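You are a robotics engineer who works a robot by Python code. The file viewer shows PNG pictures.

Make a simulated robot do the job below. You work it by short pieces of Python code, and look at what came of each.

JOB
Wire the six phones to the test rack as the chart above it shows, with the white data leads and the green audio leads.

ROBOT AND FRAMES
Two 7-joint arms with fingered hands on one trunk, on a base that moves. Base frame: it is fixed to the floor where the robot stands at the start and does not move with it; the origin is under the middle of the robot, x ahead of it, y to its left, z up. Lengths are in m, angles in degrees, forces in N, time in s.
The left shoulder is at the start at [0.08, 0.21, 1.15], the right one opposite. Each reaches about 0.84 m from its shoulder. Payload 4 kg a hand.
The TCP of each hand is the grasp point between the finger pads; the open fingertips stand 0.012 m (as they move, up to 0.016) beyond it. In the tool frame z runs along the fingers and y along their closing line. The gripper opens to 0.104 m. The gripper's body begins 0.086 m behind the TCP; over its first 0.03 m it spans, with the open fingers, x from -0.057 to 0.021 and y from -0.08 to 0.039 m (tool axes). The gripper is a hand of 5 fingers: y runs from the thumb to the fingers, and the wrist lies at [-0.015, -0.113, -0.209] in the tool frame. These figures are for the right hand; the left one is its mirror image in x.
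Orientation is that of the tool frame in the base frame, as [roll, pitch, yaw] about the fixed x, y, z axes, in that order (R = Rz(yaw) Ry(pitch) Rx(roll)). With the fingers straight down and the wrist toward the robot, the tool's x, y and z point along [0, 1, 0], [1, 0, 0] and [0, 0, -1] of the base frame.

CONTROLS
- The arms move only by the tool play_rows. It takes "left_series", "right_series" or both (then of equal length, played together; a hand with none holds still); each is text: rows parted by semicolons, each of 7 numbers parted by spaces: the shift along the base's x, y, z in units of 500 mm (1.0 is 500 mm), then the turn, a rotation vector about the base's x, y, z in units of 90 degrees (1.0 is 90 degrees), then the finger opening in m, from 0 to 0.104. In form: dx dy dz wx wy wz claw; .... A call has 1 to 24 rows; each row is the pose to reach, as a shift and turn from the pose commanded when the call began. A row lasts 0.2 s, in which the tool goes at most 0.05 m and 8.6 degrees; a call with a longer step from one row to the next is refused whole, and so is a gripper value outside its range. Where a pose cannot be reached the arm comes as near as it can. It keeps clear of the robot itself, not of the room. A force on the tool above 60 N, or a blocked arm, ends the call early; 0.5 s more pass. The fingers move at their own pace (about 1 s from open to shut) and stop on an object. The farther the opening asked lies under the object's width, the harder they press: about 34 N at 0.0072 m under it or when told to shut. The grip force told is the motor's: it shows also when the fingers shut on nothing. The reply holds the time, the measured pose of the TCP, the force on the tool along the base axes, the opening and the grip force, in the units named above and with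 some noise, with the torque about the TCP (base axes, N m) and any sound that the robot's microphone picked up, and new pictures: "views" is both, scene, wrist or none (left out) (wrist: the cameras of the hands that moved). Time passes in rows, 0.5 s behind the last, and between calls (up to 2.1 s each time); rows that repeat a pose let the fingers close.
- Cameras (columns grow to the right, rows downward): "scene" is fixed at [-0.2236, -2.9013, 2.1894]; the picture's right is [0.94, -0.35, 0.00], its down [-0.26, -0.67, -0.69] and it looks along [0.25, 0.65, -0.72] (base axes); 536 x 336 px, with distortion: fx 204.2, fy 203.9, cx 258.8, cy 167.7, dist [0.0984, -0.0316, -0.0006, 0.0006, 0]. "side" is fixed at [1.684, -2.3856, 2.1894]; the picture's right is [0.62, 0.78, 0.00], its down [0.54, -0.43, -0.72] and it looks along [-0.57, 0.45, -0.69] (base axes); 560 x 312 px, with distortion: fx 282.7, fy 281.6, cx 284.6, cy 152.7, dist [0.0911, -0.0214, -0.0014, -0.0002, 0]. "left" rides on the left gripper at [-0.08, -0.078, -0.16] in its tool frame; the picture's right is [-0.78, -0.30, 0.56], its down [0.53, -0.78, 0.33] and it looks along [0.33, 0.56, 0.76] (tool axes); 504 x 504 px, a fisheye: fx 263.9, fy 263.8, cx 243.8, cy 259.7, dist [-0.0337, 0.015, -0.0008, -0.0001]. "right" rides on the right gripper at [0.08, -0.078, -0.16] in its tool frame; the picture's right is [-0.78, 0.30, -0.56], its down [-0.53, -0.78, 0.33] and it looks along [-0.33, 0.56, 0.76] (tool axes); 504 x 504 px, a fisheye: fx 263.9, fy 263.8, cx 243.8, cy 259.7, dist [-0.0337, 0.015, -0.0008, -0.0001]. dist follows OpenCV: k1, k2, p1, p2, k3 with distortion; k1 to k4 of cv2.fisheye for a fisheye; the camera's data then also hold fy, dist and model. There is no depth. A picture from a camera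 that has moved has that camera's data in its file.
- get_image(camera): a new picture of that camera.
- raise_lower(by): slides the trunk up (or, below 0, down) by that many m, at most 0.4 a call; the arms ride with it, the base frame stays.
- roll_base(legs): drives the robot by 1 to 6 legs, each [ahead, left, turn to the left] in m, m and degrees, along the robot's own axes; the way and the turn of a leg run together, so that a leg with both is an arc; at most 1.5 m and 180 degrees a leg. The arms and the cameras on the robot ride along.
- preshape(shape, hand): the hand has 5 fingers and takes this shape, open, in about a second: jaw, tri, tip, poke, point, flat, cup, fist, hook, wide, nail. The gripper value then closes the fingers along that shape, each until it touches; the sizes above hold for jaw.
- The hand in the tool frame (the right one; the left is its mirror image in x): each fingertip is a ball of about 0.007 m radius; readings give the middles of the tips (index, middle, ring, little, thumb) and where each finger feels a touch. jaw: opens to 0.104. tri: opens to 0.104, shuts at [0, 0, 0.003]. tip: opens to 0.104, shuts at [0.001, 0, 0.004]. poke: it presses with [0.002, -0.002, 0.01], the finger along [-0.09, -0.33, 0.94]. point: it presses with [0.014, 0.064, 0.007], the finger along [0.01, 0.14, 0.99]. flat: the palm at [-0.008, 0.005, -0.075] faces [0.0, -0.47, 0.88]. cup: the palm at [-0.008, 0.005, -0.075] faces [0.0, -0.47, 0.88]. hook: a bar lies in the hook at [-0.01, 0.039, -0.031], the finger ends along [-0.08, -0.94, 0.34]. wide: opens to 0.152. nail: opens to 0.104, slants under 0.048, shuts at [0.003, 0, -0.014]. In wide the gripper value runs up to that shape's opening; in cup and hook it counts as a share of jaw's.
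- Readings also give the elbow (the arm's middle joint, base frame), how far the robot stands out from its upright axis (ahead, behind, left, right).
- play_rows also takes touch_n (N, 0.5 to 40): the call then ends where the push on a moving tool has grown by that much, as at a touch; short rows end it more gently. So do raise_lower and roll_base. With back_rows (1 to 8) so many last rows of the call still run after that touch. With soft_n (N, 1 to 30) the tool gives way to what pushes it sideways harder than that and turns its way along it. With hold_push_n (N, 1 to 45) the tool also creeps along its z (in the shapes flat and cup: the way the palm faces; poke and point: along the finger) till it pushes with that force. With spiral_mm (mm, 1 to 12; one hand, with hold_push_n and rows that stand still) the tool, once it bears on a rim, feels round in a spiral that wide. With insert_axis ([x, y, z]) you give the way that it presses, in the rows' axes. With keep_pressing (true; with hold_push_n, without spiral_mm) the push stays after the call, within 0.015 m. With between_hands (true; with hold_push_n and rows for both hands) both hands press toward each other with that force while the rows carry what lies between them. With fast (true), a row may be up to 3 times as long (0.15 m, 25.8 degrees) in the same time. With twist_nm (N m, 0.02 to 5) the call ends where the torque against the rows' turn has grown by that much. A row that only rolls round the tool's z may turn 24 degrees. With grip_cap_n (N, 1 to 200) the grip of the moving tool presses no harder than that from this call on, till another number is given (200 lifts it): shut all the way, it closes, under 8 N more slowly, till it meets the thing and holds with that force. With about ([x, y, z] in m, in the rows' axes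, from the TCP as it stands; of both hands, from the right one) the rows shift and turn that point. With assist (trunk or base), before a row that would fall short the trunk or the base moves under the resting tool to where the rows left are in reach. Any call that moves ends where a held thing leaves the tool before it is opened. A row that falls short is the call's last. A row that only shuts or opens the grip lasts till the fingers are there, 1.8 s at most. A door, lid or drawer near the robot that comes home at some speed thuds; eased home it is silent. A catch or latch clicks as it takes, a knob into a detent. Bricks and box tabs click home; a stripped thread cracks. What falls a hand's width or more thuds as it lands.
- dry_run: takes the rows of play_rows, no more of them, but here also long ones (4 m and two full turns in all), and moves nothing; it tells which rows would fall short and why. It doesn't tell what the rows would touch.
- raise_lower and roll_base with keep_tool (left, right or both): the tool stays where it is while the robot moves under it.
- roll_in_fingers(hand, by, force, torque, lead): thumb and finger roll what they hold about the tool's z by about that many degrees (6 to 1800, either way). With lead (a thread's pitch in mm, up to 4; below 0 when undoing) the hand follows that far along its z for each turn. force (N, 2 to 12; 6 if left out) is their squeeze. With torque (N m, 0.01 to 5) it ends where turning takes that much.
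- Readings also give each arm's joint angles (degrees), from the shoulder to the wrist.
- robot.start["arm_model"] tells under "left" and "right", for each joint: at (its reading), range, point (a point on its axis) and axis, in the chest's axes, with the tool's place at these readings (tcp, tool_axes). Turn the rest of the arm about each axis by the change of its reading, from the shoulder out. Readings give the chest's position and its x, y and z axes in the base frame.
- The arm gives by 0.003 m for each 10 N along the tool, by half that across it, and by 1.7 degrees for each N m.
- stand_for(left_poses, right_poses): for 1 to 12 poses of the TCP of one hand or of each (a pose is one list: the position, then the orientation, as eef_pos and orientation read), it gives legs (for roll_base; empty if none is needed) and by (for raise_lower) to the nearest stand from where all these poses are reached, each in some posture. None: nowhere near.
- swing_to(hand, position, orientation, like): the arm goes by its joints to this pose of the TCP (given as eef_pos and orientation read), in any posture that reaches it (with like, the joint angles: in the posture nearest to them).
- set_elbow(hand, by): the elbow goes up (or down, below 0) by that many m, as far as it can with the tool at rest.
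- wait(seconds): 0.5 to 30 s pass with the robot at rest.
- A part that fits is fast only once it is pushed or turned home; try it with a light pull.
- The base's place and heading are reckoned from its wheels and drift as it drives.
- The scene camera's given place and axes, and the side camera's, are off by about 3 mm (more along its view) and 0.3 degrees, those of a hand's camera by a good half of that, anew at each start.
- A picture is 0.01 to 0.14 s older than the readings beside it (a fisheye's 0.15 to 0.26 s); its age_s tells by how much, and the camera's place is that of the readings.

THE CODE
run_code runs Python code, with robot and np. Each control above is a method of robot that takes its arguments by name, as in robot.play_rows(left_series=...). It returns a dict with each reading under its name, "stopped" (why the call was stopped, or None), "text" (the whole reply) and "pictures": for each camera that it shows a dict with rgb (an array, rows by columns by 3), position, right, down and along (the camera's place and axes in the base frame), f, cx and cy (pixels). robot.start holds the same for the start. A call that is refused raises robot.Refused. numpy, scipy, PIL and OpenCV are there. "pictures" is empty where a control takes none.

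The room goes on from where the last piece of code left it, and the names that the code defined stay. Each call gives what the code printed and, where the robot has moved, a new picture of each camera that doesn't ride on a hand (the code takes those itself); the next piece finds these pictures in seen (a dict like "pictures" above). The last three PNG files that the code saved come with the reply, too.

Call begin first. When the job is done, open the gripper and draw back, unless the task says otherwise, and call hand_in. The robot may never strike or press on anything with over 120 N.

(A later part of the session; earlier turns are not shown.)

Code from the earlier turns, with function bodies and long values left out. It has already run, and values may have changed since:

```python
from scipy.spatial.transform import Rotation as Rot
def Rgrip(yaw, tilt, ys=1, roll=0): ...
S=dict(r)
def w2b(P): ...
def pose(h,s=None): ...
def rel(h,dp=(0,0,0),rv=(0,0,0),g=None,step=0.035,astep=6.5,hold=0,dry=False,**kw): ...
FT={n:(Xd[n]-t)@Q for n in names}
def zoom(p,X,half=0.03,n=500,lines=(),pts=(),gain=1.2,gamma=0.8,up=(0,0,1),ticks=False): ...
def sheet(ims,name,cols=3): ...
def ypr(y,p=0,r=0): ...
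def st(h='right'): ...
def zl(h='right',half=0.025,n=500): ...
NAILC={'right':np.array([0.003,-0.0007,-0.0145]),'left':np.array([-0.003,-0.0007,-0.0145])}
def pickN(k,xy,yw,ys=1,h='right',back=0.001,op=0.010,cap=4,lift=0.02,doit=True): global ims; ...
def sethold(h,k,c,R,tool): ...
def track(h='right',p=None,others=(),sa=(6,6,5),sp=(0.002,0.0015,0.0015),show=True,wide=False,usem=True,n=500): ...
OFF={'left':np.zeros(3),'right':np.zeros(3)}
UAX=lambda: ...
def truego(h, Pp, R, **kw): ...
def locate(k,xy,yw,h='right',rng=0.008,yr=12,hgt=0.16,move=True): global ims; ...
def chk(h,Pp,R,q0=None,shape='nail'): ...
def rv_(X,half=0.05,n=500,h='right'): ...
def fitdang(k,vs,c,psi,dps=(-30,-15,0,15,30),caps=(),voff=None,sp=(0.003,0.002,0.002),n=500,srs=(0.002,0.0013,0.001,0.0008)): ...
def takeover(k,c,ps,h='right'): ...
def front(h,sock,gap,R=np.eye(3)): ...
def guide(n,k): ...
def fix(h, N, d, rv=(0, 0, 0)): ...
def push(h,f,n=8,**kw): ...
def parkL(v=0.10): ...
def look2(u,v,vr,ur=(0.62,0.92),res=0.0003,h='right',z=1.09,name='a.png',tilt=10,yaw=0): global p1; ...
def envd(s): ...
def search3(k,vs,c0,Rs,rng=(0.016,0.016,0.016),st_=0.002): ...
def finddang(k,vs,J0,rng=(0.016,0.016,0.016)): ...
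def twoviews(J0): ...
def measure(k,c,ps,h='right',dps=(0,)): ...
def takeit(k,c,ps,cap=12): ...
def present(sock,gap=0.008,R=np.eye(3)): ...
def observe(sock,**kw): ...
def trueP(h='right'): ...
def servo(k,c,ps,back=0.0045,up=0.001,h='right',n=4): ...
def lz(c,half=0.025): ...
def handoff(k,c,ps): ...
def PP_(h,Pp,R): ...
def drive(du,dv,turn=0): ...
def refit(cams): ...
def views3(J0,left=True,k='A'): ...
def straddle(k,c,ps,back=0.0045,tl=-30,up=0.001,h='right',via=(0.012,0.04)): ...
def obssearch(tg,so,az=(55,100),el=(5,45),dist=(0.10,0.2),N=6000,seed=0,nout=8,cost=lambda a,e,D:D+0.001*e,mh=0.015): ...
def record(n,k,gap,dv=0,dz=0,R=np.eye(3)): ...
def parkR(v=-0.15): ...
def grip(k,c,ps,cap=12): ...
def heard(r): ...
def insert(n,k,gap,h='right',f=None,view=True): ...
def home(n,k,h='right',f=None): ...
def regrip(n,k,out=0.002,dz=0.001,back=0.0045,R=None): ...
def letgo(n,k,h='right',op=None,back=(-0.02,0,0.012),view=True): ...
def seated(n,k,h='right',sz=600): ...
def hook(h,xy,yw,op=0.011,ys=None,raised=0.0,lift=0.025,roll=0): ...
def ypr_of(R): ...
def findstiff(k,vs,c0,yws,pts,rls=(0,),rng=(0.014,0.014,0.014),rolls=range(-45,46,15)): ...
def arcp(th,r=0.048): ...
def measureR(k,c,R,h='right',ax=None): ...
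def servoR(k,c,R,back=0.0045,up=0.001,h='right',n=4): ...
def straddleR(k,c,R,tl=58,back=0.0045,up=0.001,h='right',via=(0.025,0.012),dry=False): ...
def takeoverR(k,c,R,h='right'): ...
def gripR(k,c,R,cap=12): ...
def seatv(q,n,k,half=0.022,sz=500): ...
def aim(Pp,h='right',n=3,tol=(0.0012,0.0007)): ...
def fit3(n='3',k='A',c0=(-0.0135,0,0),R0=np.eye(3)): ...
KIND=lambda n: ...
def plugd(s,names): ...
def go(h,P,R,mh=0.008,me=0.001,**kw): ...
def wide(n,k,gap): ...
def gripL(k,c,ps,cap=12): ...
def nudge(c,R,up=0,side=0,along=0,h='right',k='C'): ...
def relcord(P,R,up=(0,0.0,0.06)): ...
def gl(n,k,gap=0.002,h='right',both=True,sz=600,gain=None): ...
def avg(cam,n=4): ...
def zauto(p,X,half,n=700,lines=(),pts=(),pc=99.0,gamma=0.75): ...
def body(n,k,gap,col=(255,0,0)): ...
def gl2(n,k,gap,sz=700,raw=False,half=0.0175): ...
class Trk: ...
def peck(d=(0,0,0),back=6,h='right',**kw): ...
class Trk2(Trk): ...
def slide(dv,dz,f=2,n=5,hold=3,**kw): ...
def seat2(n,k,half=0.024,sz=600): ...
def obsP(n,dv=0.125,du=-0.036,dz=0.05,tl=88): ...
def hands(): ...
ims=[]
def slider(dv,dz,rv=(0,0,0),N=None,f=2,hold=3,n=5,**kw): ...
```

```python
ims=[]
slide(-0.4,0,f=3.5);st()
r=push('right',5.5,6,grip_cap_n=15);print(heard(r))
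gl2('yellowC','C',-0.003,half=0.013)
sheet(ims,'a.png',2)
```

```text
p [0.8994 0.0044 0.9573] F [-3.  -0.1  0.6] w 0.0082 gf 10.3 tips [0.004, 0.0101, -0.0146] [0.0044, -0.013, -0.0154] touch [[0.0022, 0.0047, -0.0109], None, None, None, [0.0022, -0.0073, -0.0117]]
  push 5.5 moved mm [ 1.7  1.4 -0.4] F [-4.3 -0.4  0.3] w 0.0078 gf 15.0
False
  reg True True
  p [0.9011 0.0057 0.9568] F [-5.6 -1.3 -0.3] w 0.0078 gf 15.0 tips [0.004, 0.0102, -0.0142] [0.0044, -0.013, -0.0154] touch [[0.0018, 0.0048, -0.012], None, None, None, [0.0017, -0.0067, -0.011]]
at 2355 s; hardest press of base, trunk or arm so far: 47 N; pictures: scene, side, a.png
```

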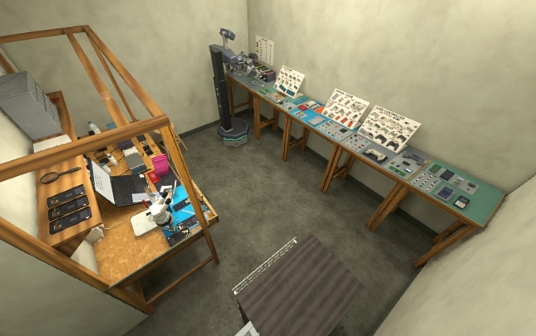

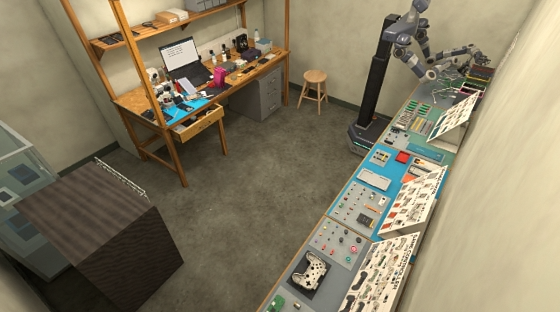

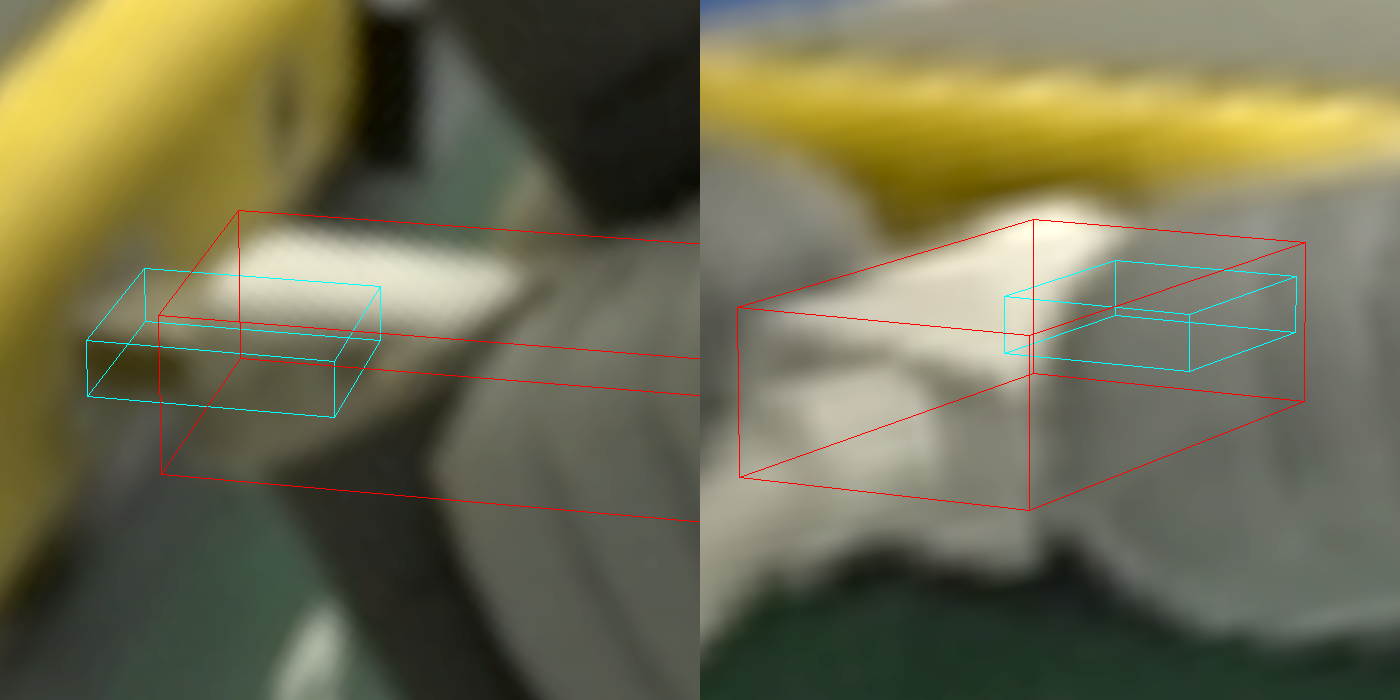

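```python
ims=[]
slider(-0.4,0,(-3.5,3,0),FT['yellowC'],f=4)
gl2('yellowC','C',-0.003,half=0.013)
sheet(ims,'a.png',2)
```

```text
reg True True
  p [0.901  0.0045 0.957 ] F [-3.5  0.2 -0.5] w 0.0077 gf 15.1 tips [0.004, 0.0102, -0.0142] [0.0036, -0.0136, -0.0147] touch [[0.002, 0.0049, -0.0118], None, None, None, [0.0024, -0.007, -0.0118]]
at 2358 s; hardest press of base, trunk or arm so far: 47 N; pictures: scene, side, a.png
```

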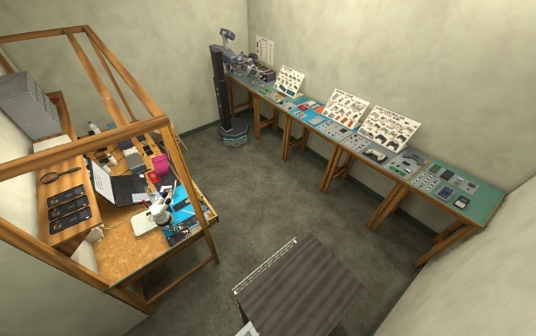

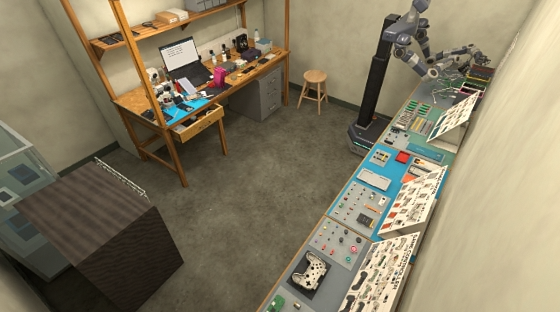

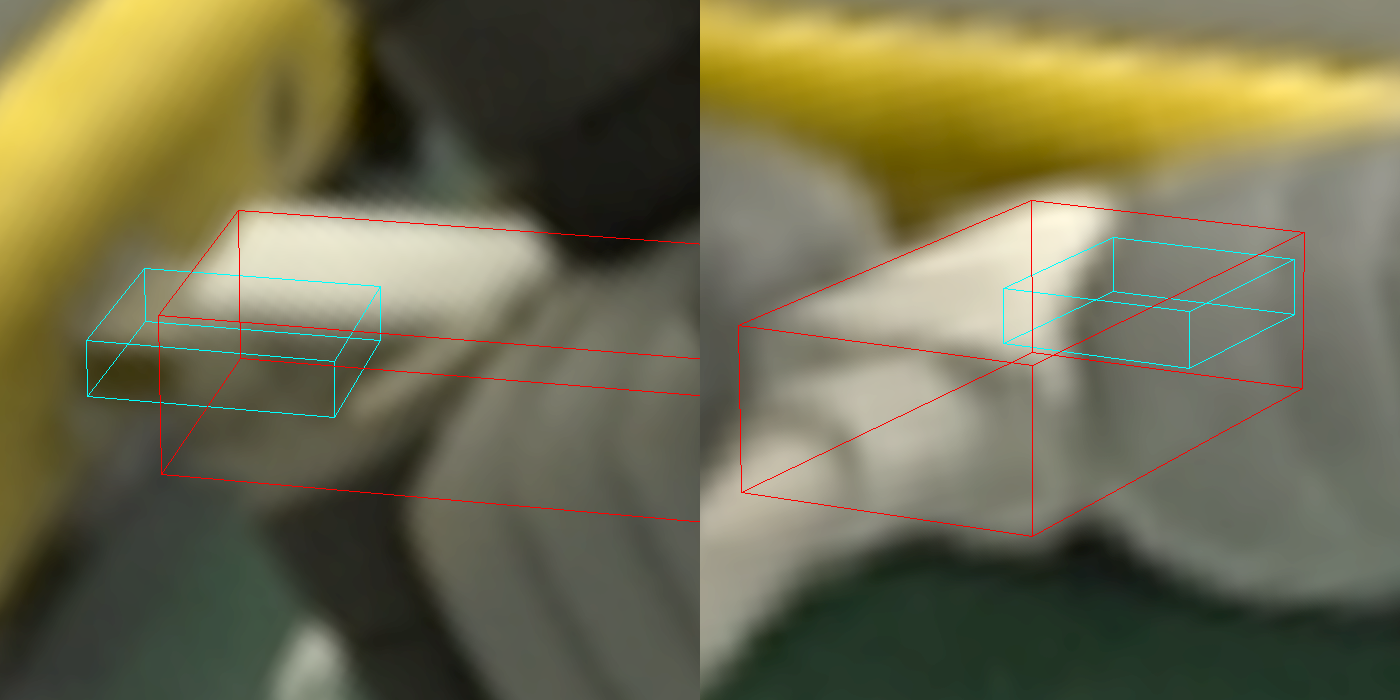

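```python
ims=[]
r=rel('right',np.array([0,0.3,0.1])*1e-3,step=0.0001,hold=4,hold_push_n=7.5,insert_axis=UAX(),grip_cap_n=18);st();h1=heard(r);print(h1)
gl2('yellowC','C',-0.005,half=0.013)
sheet(ims,'a.png',2)
```

```text
p [0.9026 0.0035 0.9559] F [-7.6 -2.5 -0.6] w 0.0073 gf 18.2 tips [0.004, 0.0102, -0.0142] [0.0023, -0.0113, -0.0153] touch [[0.0021, 0.0056, -0.0125], None, None, None, [0.0022, -0.0067, -0.0111]]
False
  reg True True
  p [0.9026 0.0035 0.9559] F [-8.1 -2.5 -0.2] w 0.0073 gf 17.8 tips [0.004, 0.0102, -0.0142] [0.0023, -0.0113, -0.0153] touch [[0.0018, 0.0056, -0.0122], None, None, None, [0.0016, -0.0077, -0.0109]]
at 2361 s; hardest press of base, trunk or arm so far: 47 N; pictures: scene, side, a.png
```

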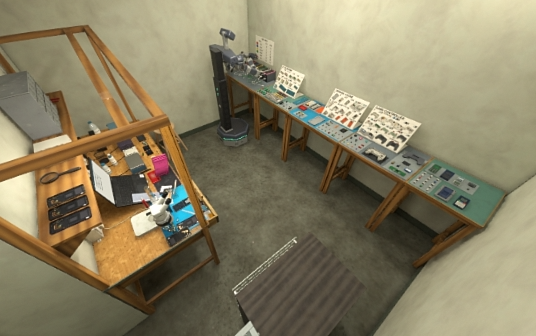

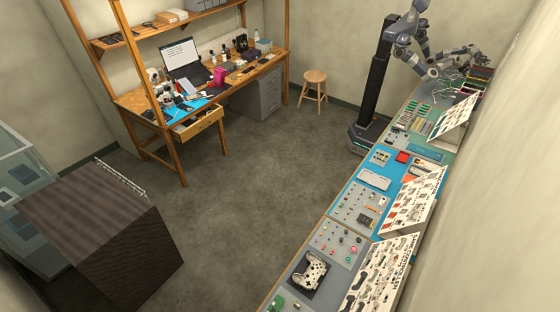

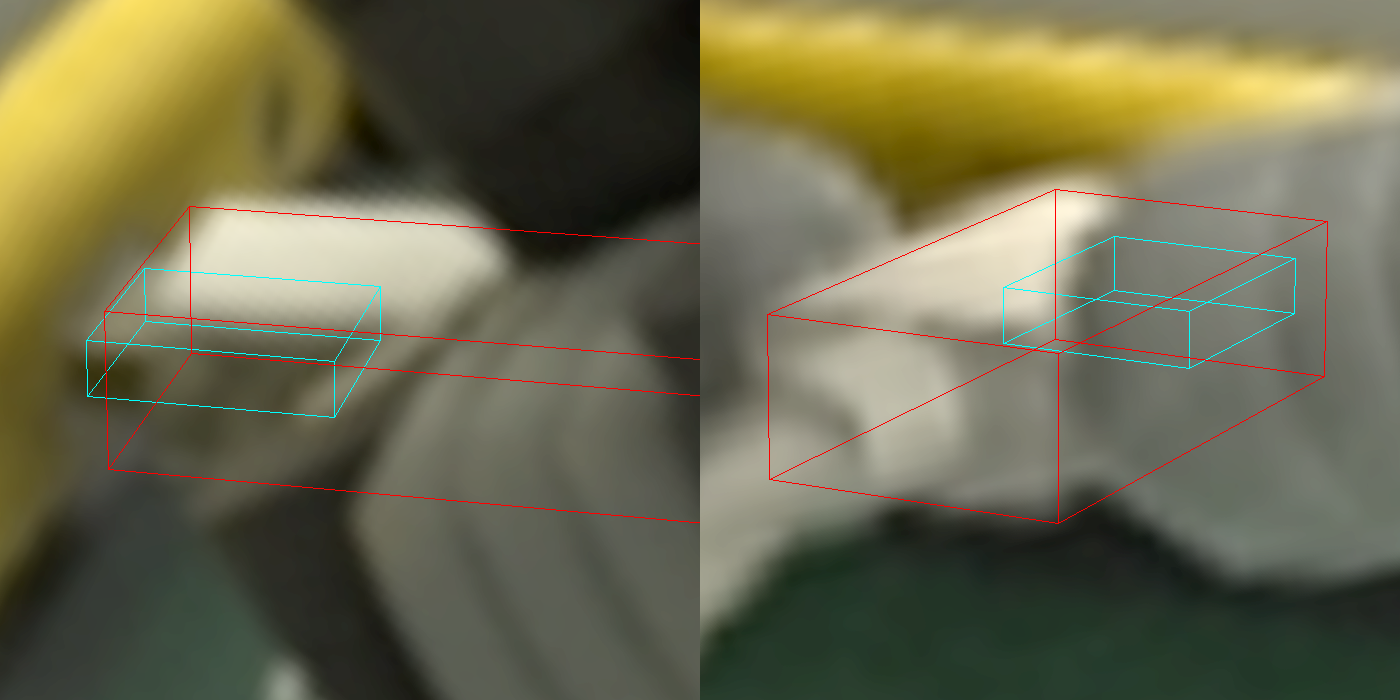

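```python
ims=[]
r=rel('right',np.array([0,-0.8,0])*1e-3,step=0.0002,hold=7,hold_push_n=11,insert_axis=UAX(),grip_cap_n=23);st();print(heard(r))
gl2('yellowC','C',-0.0063,half=0.013)
sheet(ims,'a.png',2)
```

```text
> heard: snap
  p [0.9049 0.0044 0.9567] F [-8.9 -1.  -0.3] w 0.0071 gf 22.7 tips [0.004, 0.0102, -0.0142] [0.0023, -0.0113, -0.0153] touch [[0.0012, 0.0057, -0.0114], None, None, None, [0.0014, -0.0068, -0.01]]
True
  reg True True
  p [0.9049 0.0044 0.9568] F [-10.6  -0.9  -0.9] w 0.0071 gf 23.4 tips [0.004, 0.0102, -0.0142] [0.0023, -0.0113, -0.0153] touch [[0.0012, 0.0063, -0.0114], None, None, None, [0.0014, -0.0078, -0.0092]]
at 2364 s; hardest press of base, trunk or arm so far: 47 N; pictures: scene, side, a.png
```

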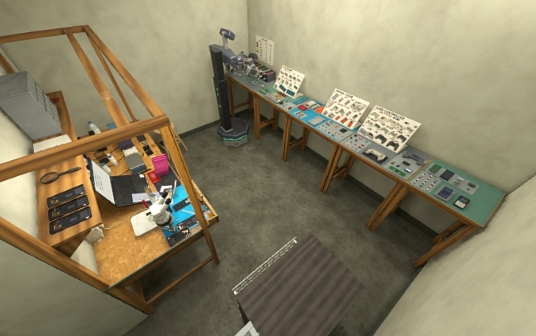

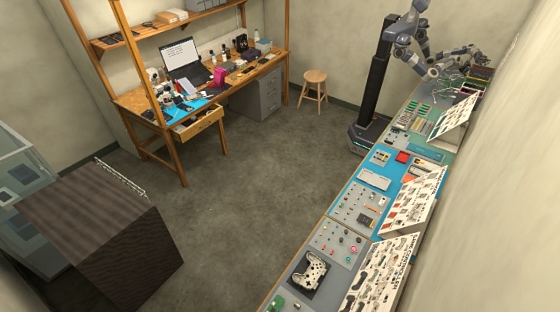

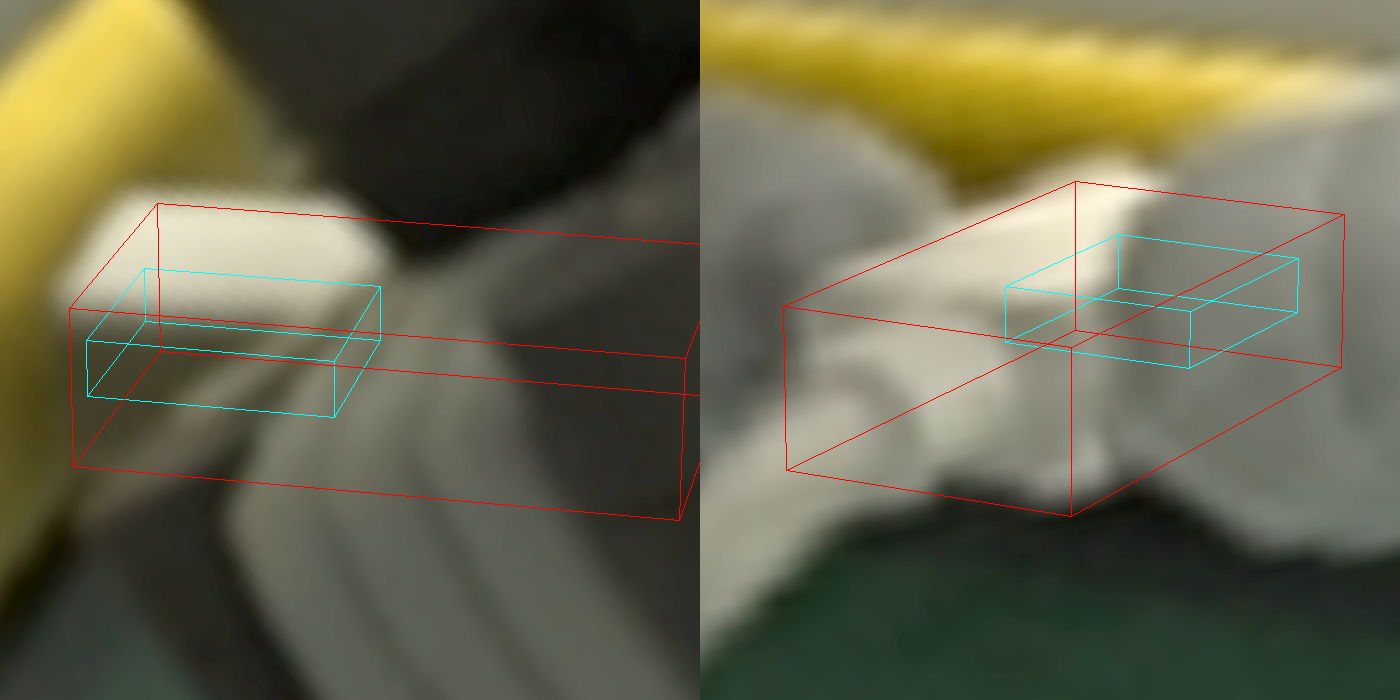

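```python
ims=[]
print(hands())
letgo('yellowC','C',op=0.018,back=(-0.012,-0.001,0.022),view=False);print(hands());st()
seat2('yellowC','C')
sheet(ims,'a.png',2)
P,R=pose('left');go('left',P+[-0.02,0.05,0.03],R)
print(pose('left')[0],w2b(S['left_elbow']))
```

```text
0.02
  push 2 moved mm [-0.5 -1.7  0.7] F [-4.5  0.2 -0.4] w 0.0064 gf 23.1
  p [0.9048 0.0029 0.9578] F [-0.5 -0.1 -0.1] w 0.0189 gf 0.0 tips [0.003, 0.0164, -0.0142] [0.002, -0.0164, -0.0149] touch None
0.017
  p [0.8929 0.0032 0.9799] F [-0.9  0.9  0.6] w 0.0188 gf 0.0 tips [0.003, 0.0164, -0.0142] [0.002, -0.0164, -0.0149] touch None
  reg True
  reg True
[0.9899 0.0599 1.1187] [0.5669 0.1583 0.9865]
at 2371 s; hardest press of base, trunk or arm so far: 47 N; pictures: scene, side, a.png
```

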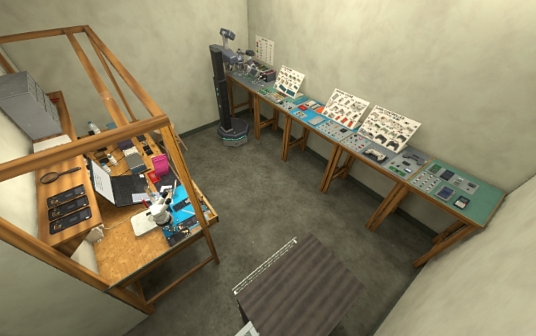

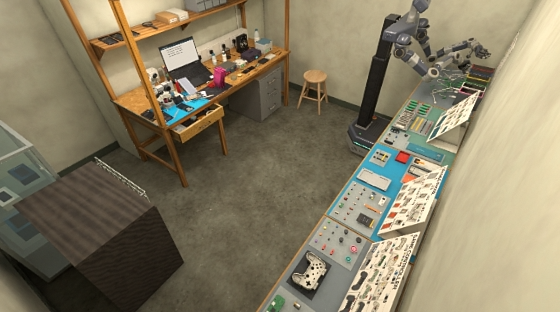

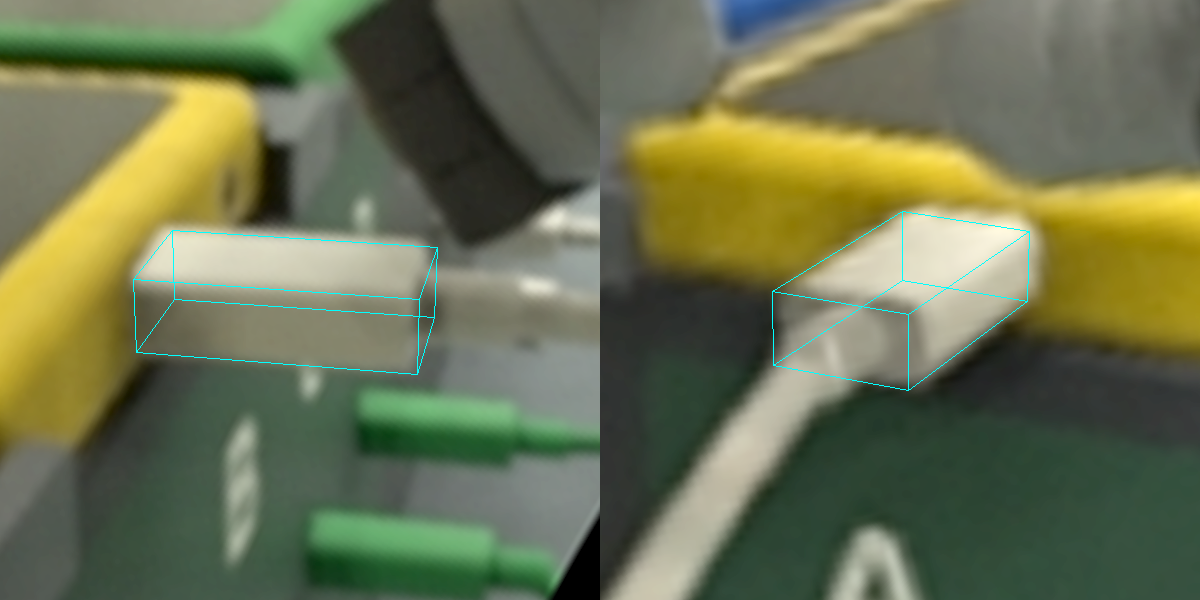

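```python
ims=[]
for n in ['redC','blueC','greenC','whiteC']: FT[n]=FT[n]+[0,-0.0004,0.0002]
go('left',np.array([0.90,0.13,1.11]),Rgrip(0,75,-1))
P,R=pose('right');go('right',P+[-0.04,-0.03,0.05],R)
look2(0.70,-0.04,(-0.24,0.24),ur=(0.56,0.92),res=0.00035,z=1.13,name='a.png')
look2(0.70,-0.24,(-0.45,-0.03),ur=(0.58,0.92),res=0.00033,z=1.13,name='b.png')
```

```text
clear right {'plugs': 0.019}
  clear right {'hand': 0.019}
reg right 5 0 dTCP mm [-0.9 -0.4 -0.4] drot [-0.   -0.02 -0.01] med 0.36
reg right 4 0 dTCP mm [-0.2  0.2  0.3] drot [ 0.03 -0.02 -0.05] med 0.29
at 2380 s; hardest press of base, trunk or arm so far: 47 N; pictures: scene, side, a.png, b.png
```

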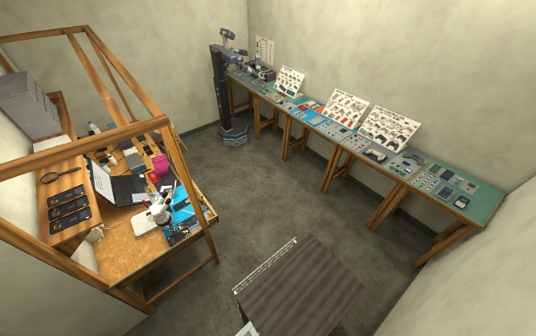

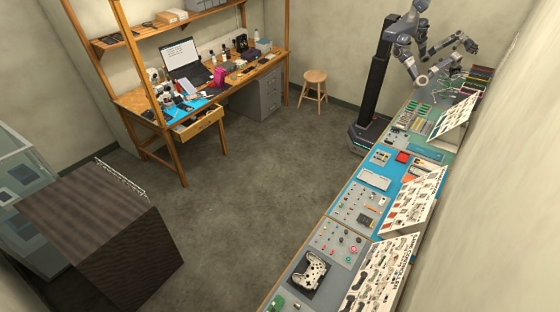

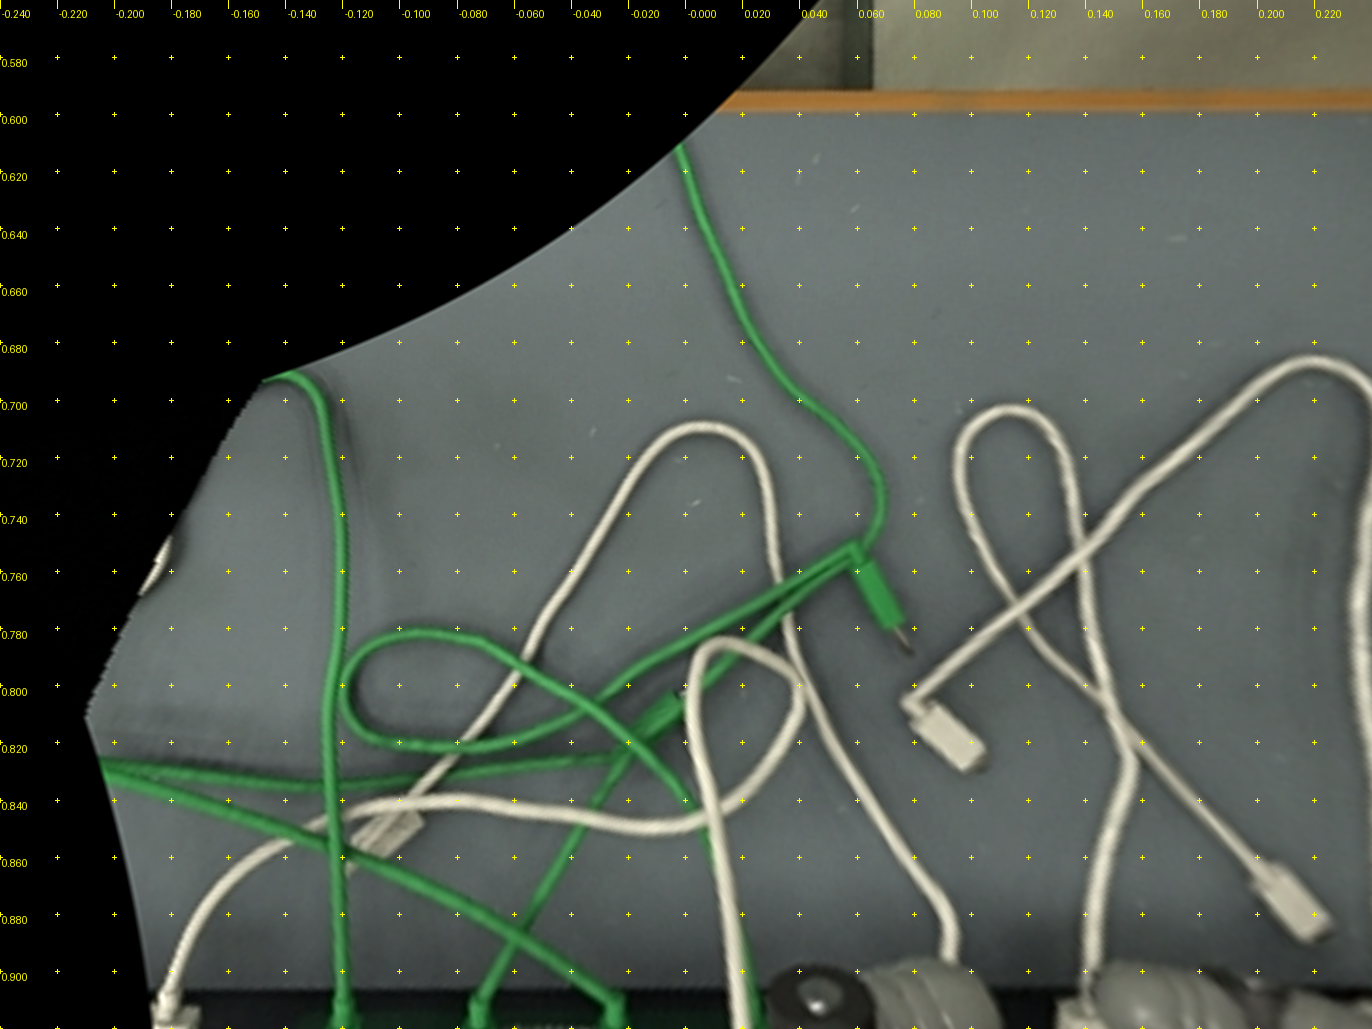

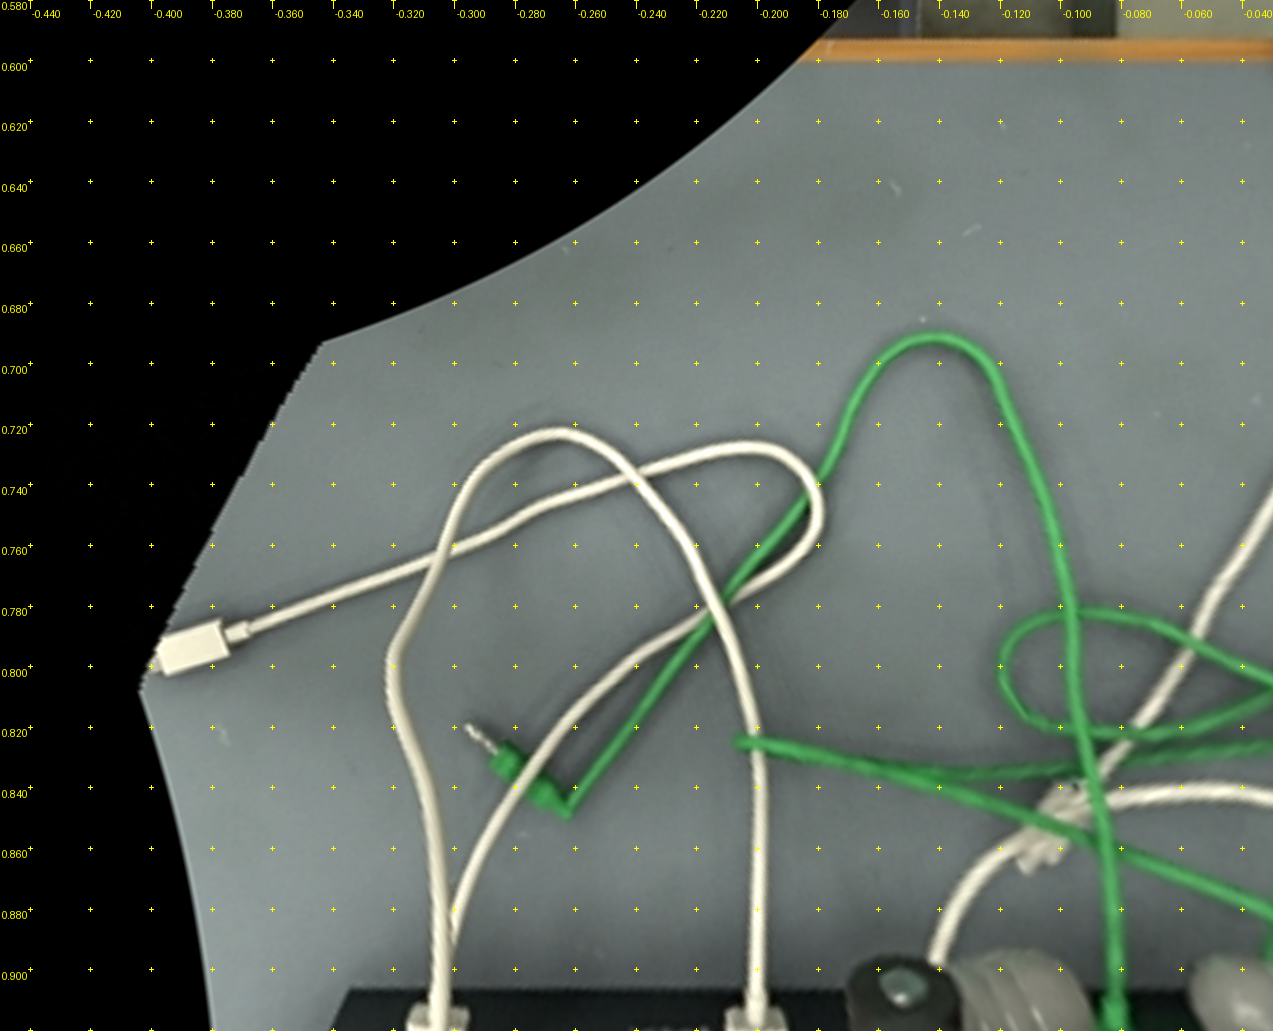

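```python
ims=[]
for tl in (0,20,35):
  for rl in (20,30,40):
    print(tl,rl,end=' ');s,q=chk('right',FT['yellowJ']+[-0.0145,0,0]+ypr(0,0,rl)@[0,0,0.002],Rgrip(0,tl,1,rl))
go('left',np.array([0.90,0.17,1.12]),Rgrip(0,75,-1))
c,Rp=locate('J',(0.768,0.066),27)
ims.append(zoom(locate.p,c,0.05,500))
sheet(ims,'a.png',2)
```

```text
0 20 right e 0.0 m 36.3 [-11.  64. -39.  38.  85. -66. -66.] elb [ 0.67 -0.37  1.06] {'rack': 0.003, 'plugs': -0.004}
0 30 right e 0.0 m 36.9 [-11.  59. -31.  39.  89. -65. -75.] elb [ 0.65 -0.37  1.04] {'rack': 0.001, 'plugs': -0.0}
0 40 right e 0.0 m 34.7 [-13.  55. -22.  37.  94. -67. -85.] elb [ 0.64 -0.36  1.02] {'rack': -0.004, 'plugs': 0.003}
20 20 right e 0.0 m 59.6 [ -3.  55. -50.  62.  71. -49. -57.] elb [ 0.65 -0.41  1.03] {'rack': 0.003, 'plugs': -0.004}
20 30 right e 0.0 m 59.9 [ -3.  49. -44.  62.  79. -45. -69.] elb [ 0.63 -0.41  1.  ] {'rack': 0.003, 'plugs': -0.0}
20 40 right e 0.0 m 58.1 [ -5.  43. -33.  60.  89. -44. -83.] elb [ 0.6  -0.4   0.98] {'rack': 0.003, 'plugs': 0.003}
35 20 right e 0.0 m 70.2 [  0.  50. -56.  72.  52. -37. -48.] elb [ 0.63 -0.43  1.01] {'rack': 0.003, 'plugs': -0.004}
35 30 right e 0.0 m 69.9 [  3.  45. -55.  72.  64. -28. -60.] elb [ 0.61 -0.43  0.99] {'rack': 0.003, 'plugs': -0.0}
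35 40 right e 0.0 m 67.8 [  1.  38. -48.  70.  85. -25. -83.] elb [ 0.58 -0.42  0.97] {'rack': 0.003, 'bits': 0.037, 'plugs': 0.003}
fit J c [0.7676 0.0658 0.8555] ypr [30.8  1.5 -0. ] score 19.8 inl 40 / 58
  reg True [-0.0001  0.001   0.0003]
at 2384 s; hardest press of base, trunk or arm so far: 47 N; pictures: scene, side, a.png
```

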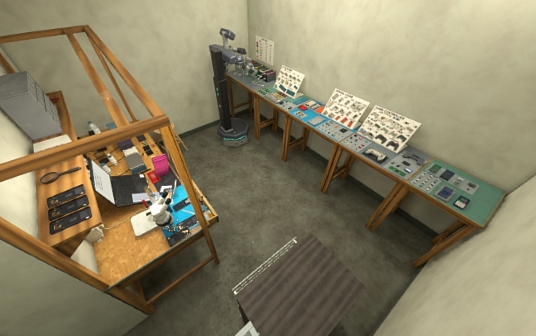

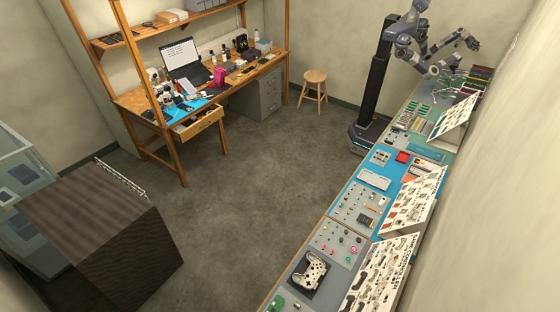

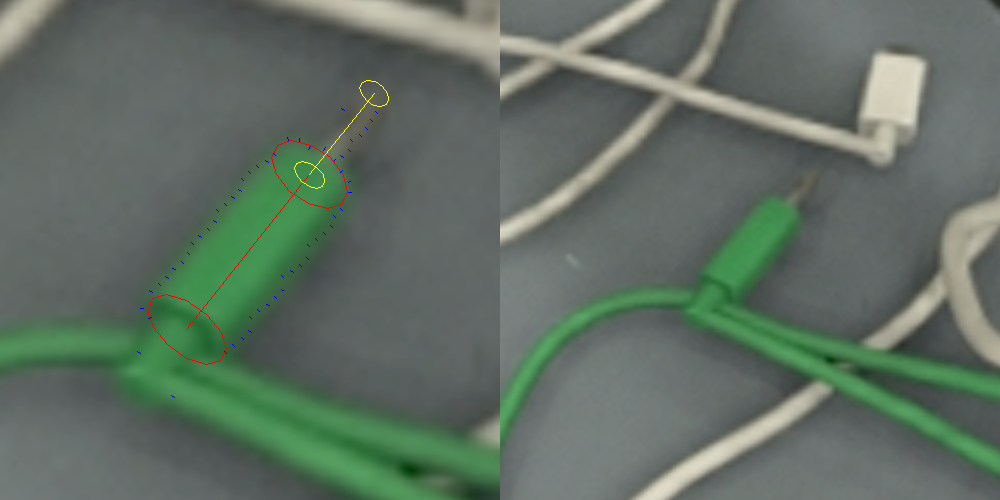

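```python
pickN('J',c[:2],30.8,ys=1,h='right',back=0.003,op=0.009,doit=False)
```

```text
clear right {'table': 0.013}
fit J c [0.7683 0.0654 0.8556] ypr [28.2  1.9 -0.1] score 14.6 inl 25 / 34
  clear right {'table': 0.008}
STOPPED: stopped in row 7 (right hand): the force on the tool changed by as much as was asked; the commanded pose now lies on the row's line, as far along as the tool got
  p [0.7662 0.0636 0.8443] F [-0.5  0.5  1.9] w 0.0179 gf 0.1 tips [0.003, 0.0164, -0.0142] [0.0017, -0.0165, -0.0154] touch [[0.0062, 0.0132, -0.0075], None, None, None, None]
fit J c [0.7663 0.064  0.8561] ypr [30.3  1.8  0.1] score 20.4 inl 39 / 60
  offset in tool mm [-0.4  1.1  2.7] dyaw 1.9
NOT CLOSING
at 2390 s; hardest press of base, trunk or arm so far: 47 N; pictures: scene, side, a.png
```

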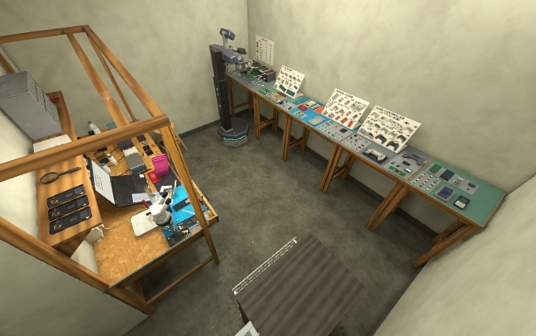

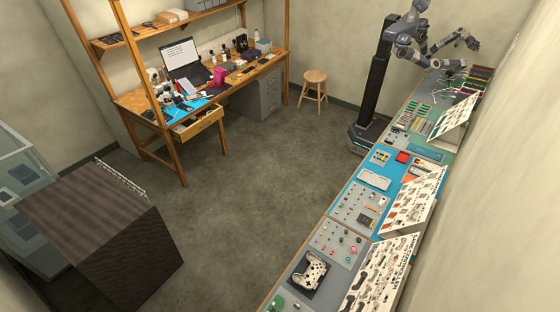

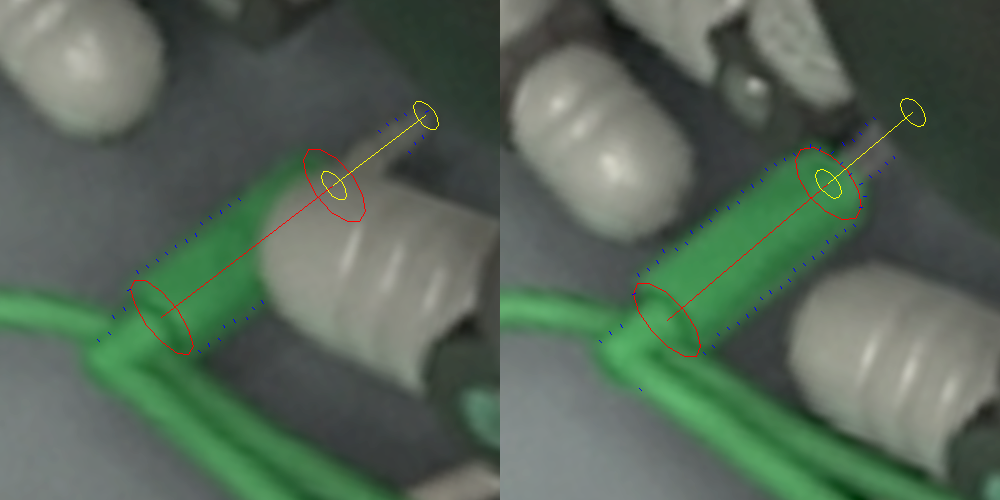

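```python
ims=[]
rel('right',[-0.0005,0.001,0],hold=2,hold_push_n=3)
rel('right',g=0,hold=3,hold_push_n=3,grip_cap_n=5);st();zl()
r=rel('right',[0,0,0.025],step=0.006,hold=1);st();zl();zl(half=0.07)
sheet(ims,'a.png')
```

```text
p [0.7669 0.0646 0.844 ] F [-0.2  0.7  2.6] w 0.0054 gf 5.2 tips [0.0034, 0.0082, -0.0141] [0.0015, -0.0118, -0.0155] touch [[0.004, 0.0058, -0.0098], None, None, None, [0.0036, -0.0057, -0.0133]]
  p [0.7656 0.0635 0.8674] F [-0.1 -0.1  0.3] w 0.0044 gf 4.9 tips [0.0034, 0.0082, -0.0141] [0.0015, -0.0093, -0.0155] touch [[0.0033, 0.0025, -0.0119], None, None, None, [0.0027, -0.0058, -0.0133]]
at 2395 s; hardest press of base, trunk or arm so far: 47 N; pictures: scene, side, a.png
```

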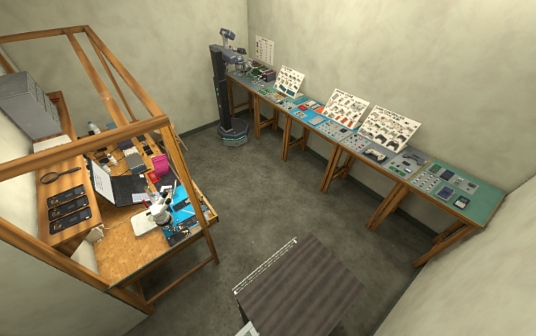

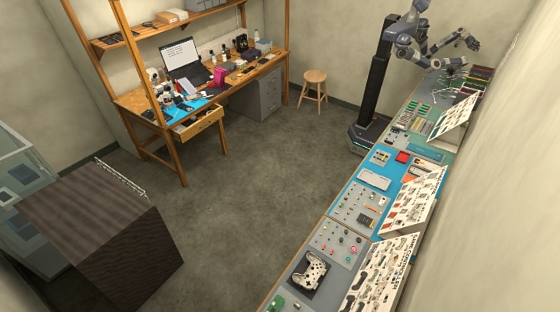

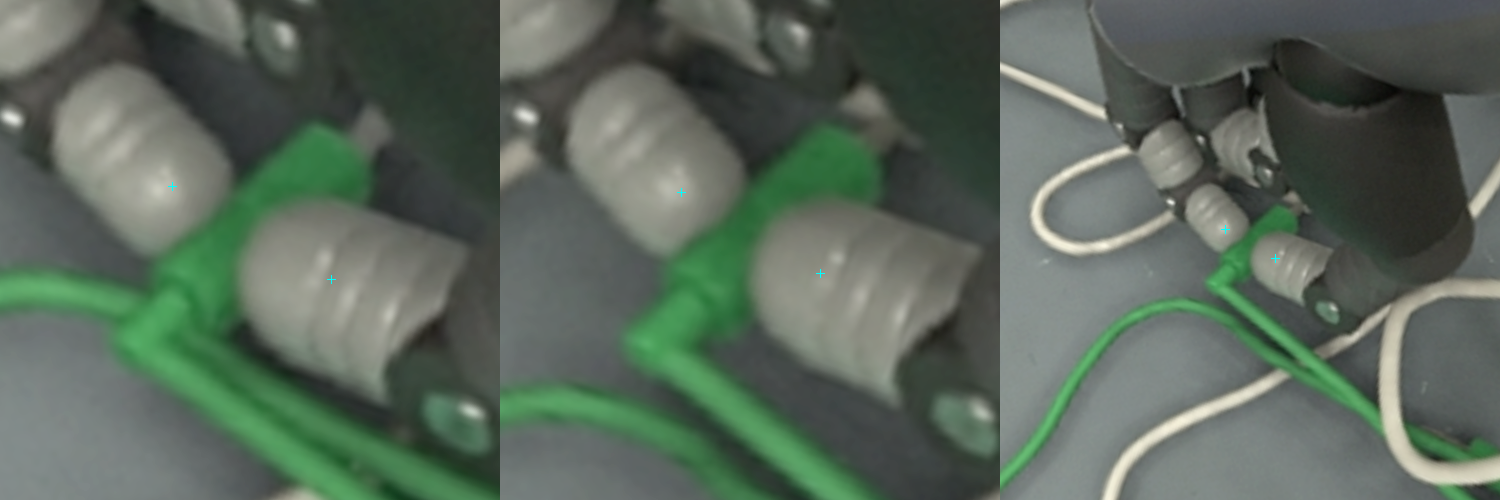

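```python
ims=[]
for cap in (9,14):
    rel('right',hold=3,grip_cap_n=cap);st();p=zl()
P,Rt=p['tool'];cc=P+Rt@(NAILC['right']+[-0.003,-0.0005,0.0015]);sethold('right','J',cc,ypr(30,0,0),p['tool'])
c,R=track('right',wide=True)
sheet(ims,'a.png')
```

```text
p [0.7657 0.0635 0.8671] F [ 0.1  0.3 -0. ] w 0.0045 gf 9.0 tips [0.0034, 0.0082, -0.0141] [0.0025, -0.0104, -0.0156] touch [[0.0022, 0.003, -0.0107], None, None, None, [0.0018, -0.0061, -0.0132]]
  p [0.7657 0.0635 0.8671] F [-0.1  0.1 -0.3] w 0.0019 gf 13.8 tips [0.0084, 0.0058, -0.0131] [0.0016, -0.0116, -0.0154] touch [[0.0056, 0.0026, -0.0114], None, None, None, [0.0059, -0.0064, -0.0107]]
fit J c [0.7648 0.0619 0.8798] ypr [43.7  5.6  0.5] score 17.8 inl 31 / 38
   in tool mm [  1.6  -1.1 -12.7] nose [0.7832 0.0796 0.8773]
at 2399 s; hardest press of base, trunk or arm so far: 47 N; pictures: scene, side, a.png
```

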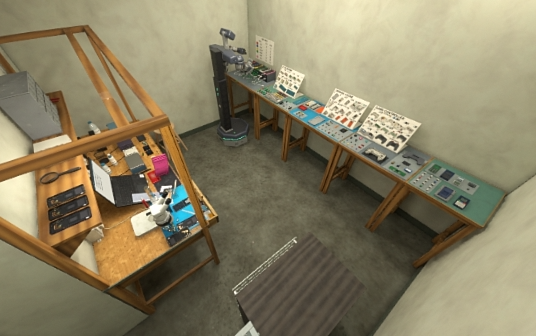

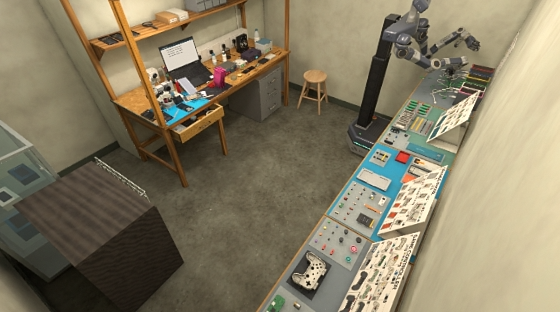

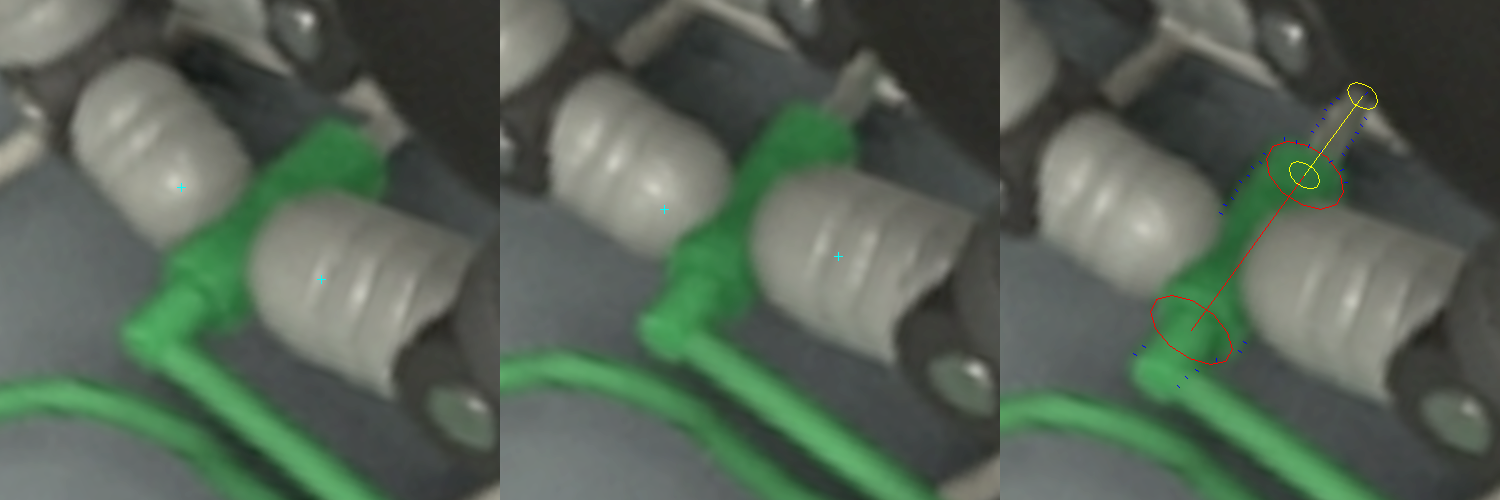

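```python
ims=[]
rel('right',hold=2,grip_cap_n=10);st()
truego('right',[0.71,0.02,0.885],Rgrip(15,0,1),step=0.015);st()
truego('right',[0.70,-0.06,0.90],Rgrip(-5,0,1),step=0.015);st();rv_((0.79,-0.04,0.87),0.13,600)
truego('right',[0.73,-0.06,0.985],Rgrip(-10,0,1),step=0.015);st();rv_((0.79,-0.04,0.89),0.13,600)
c,R=track('right',wide=True,n=600)
sheet(ims,'a.png')
```

```text
p [0.7657 0.0635 0.8671] F [-0.1  0.2  0.1] w 0.0013 gf 10.8 tips [0.0043, 0.0068, -0.0132] [0.0016, -0.0116, -0.0154] touch [[0.003, 0.002, -0.01], None, None, None, [0.0017, -0.0058, -0.0108]]
  p [0.712  0.022  0.8704] F [ 0.4  0.3 -0.8] w 0.0013 gf 9.4 tips [0.0043, 0.0068, -0.0132] [0.0016, -0.0116, -0.0154] touch [[0.0027, 0.0016, -0.0094], None, None, None, [0.0017, -0.0053, -0.0104]]
  p [ 0.7053 -0.0601  0.8857] F [-0.1  0.8 -0.3] w 0.0013 gf 10.2 tips [0.0043, 0.0068, -0.0132] [0.0016, -0.0116, -0.0154] touch [[0.002, 0.0021, -0.0102], None, None, None, [0.0018, -0.0058, -0.0114]]
  p [ 0.7321 -0.061   0.97  ] F [-0.2  0.4 -0.3] w 0.0013 gf 9.9 tips [0.0043, 0.0068, -0.0132] [0.0016, -0.0116, -0.0154] touch [[0.0023, 0.0016, -0.0098], None, None, None, [0.0021, -0.0061, -0.0108]]
fit J c [ 0.733  -0.0643  0.9822] ypr [ 1.5 14.4  0.7] score 13.1 inl 28 / 31
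   in tool mm [ -1.5  -3.1 -12.6] nose [ 0.7578 -0.0637  0.9758]
at 2406 s; hardest press of base, trunk or arm so far: 47 N; pictures: scene, side, a.png
```

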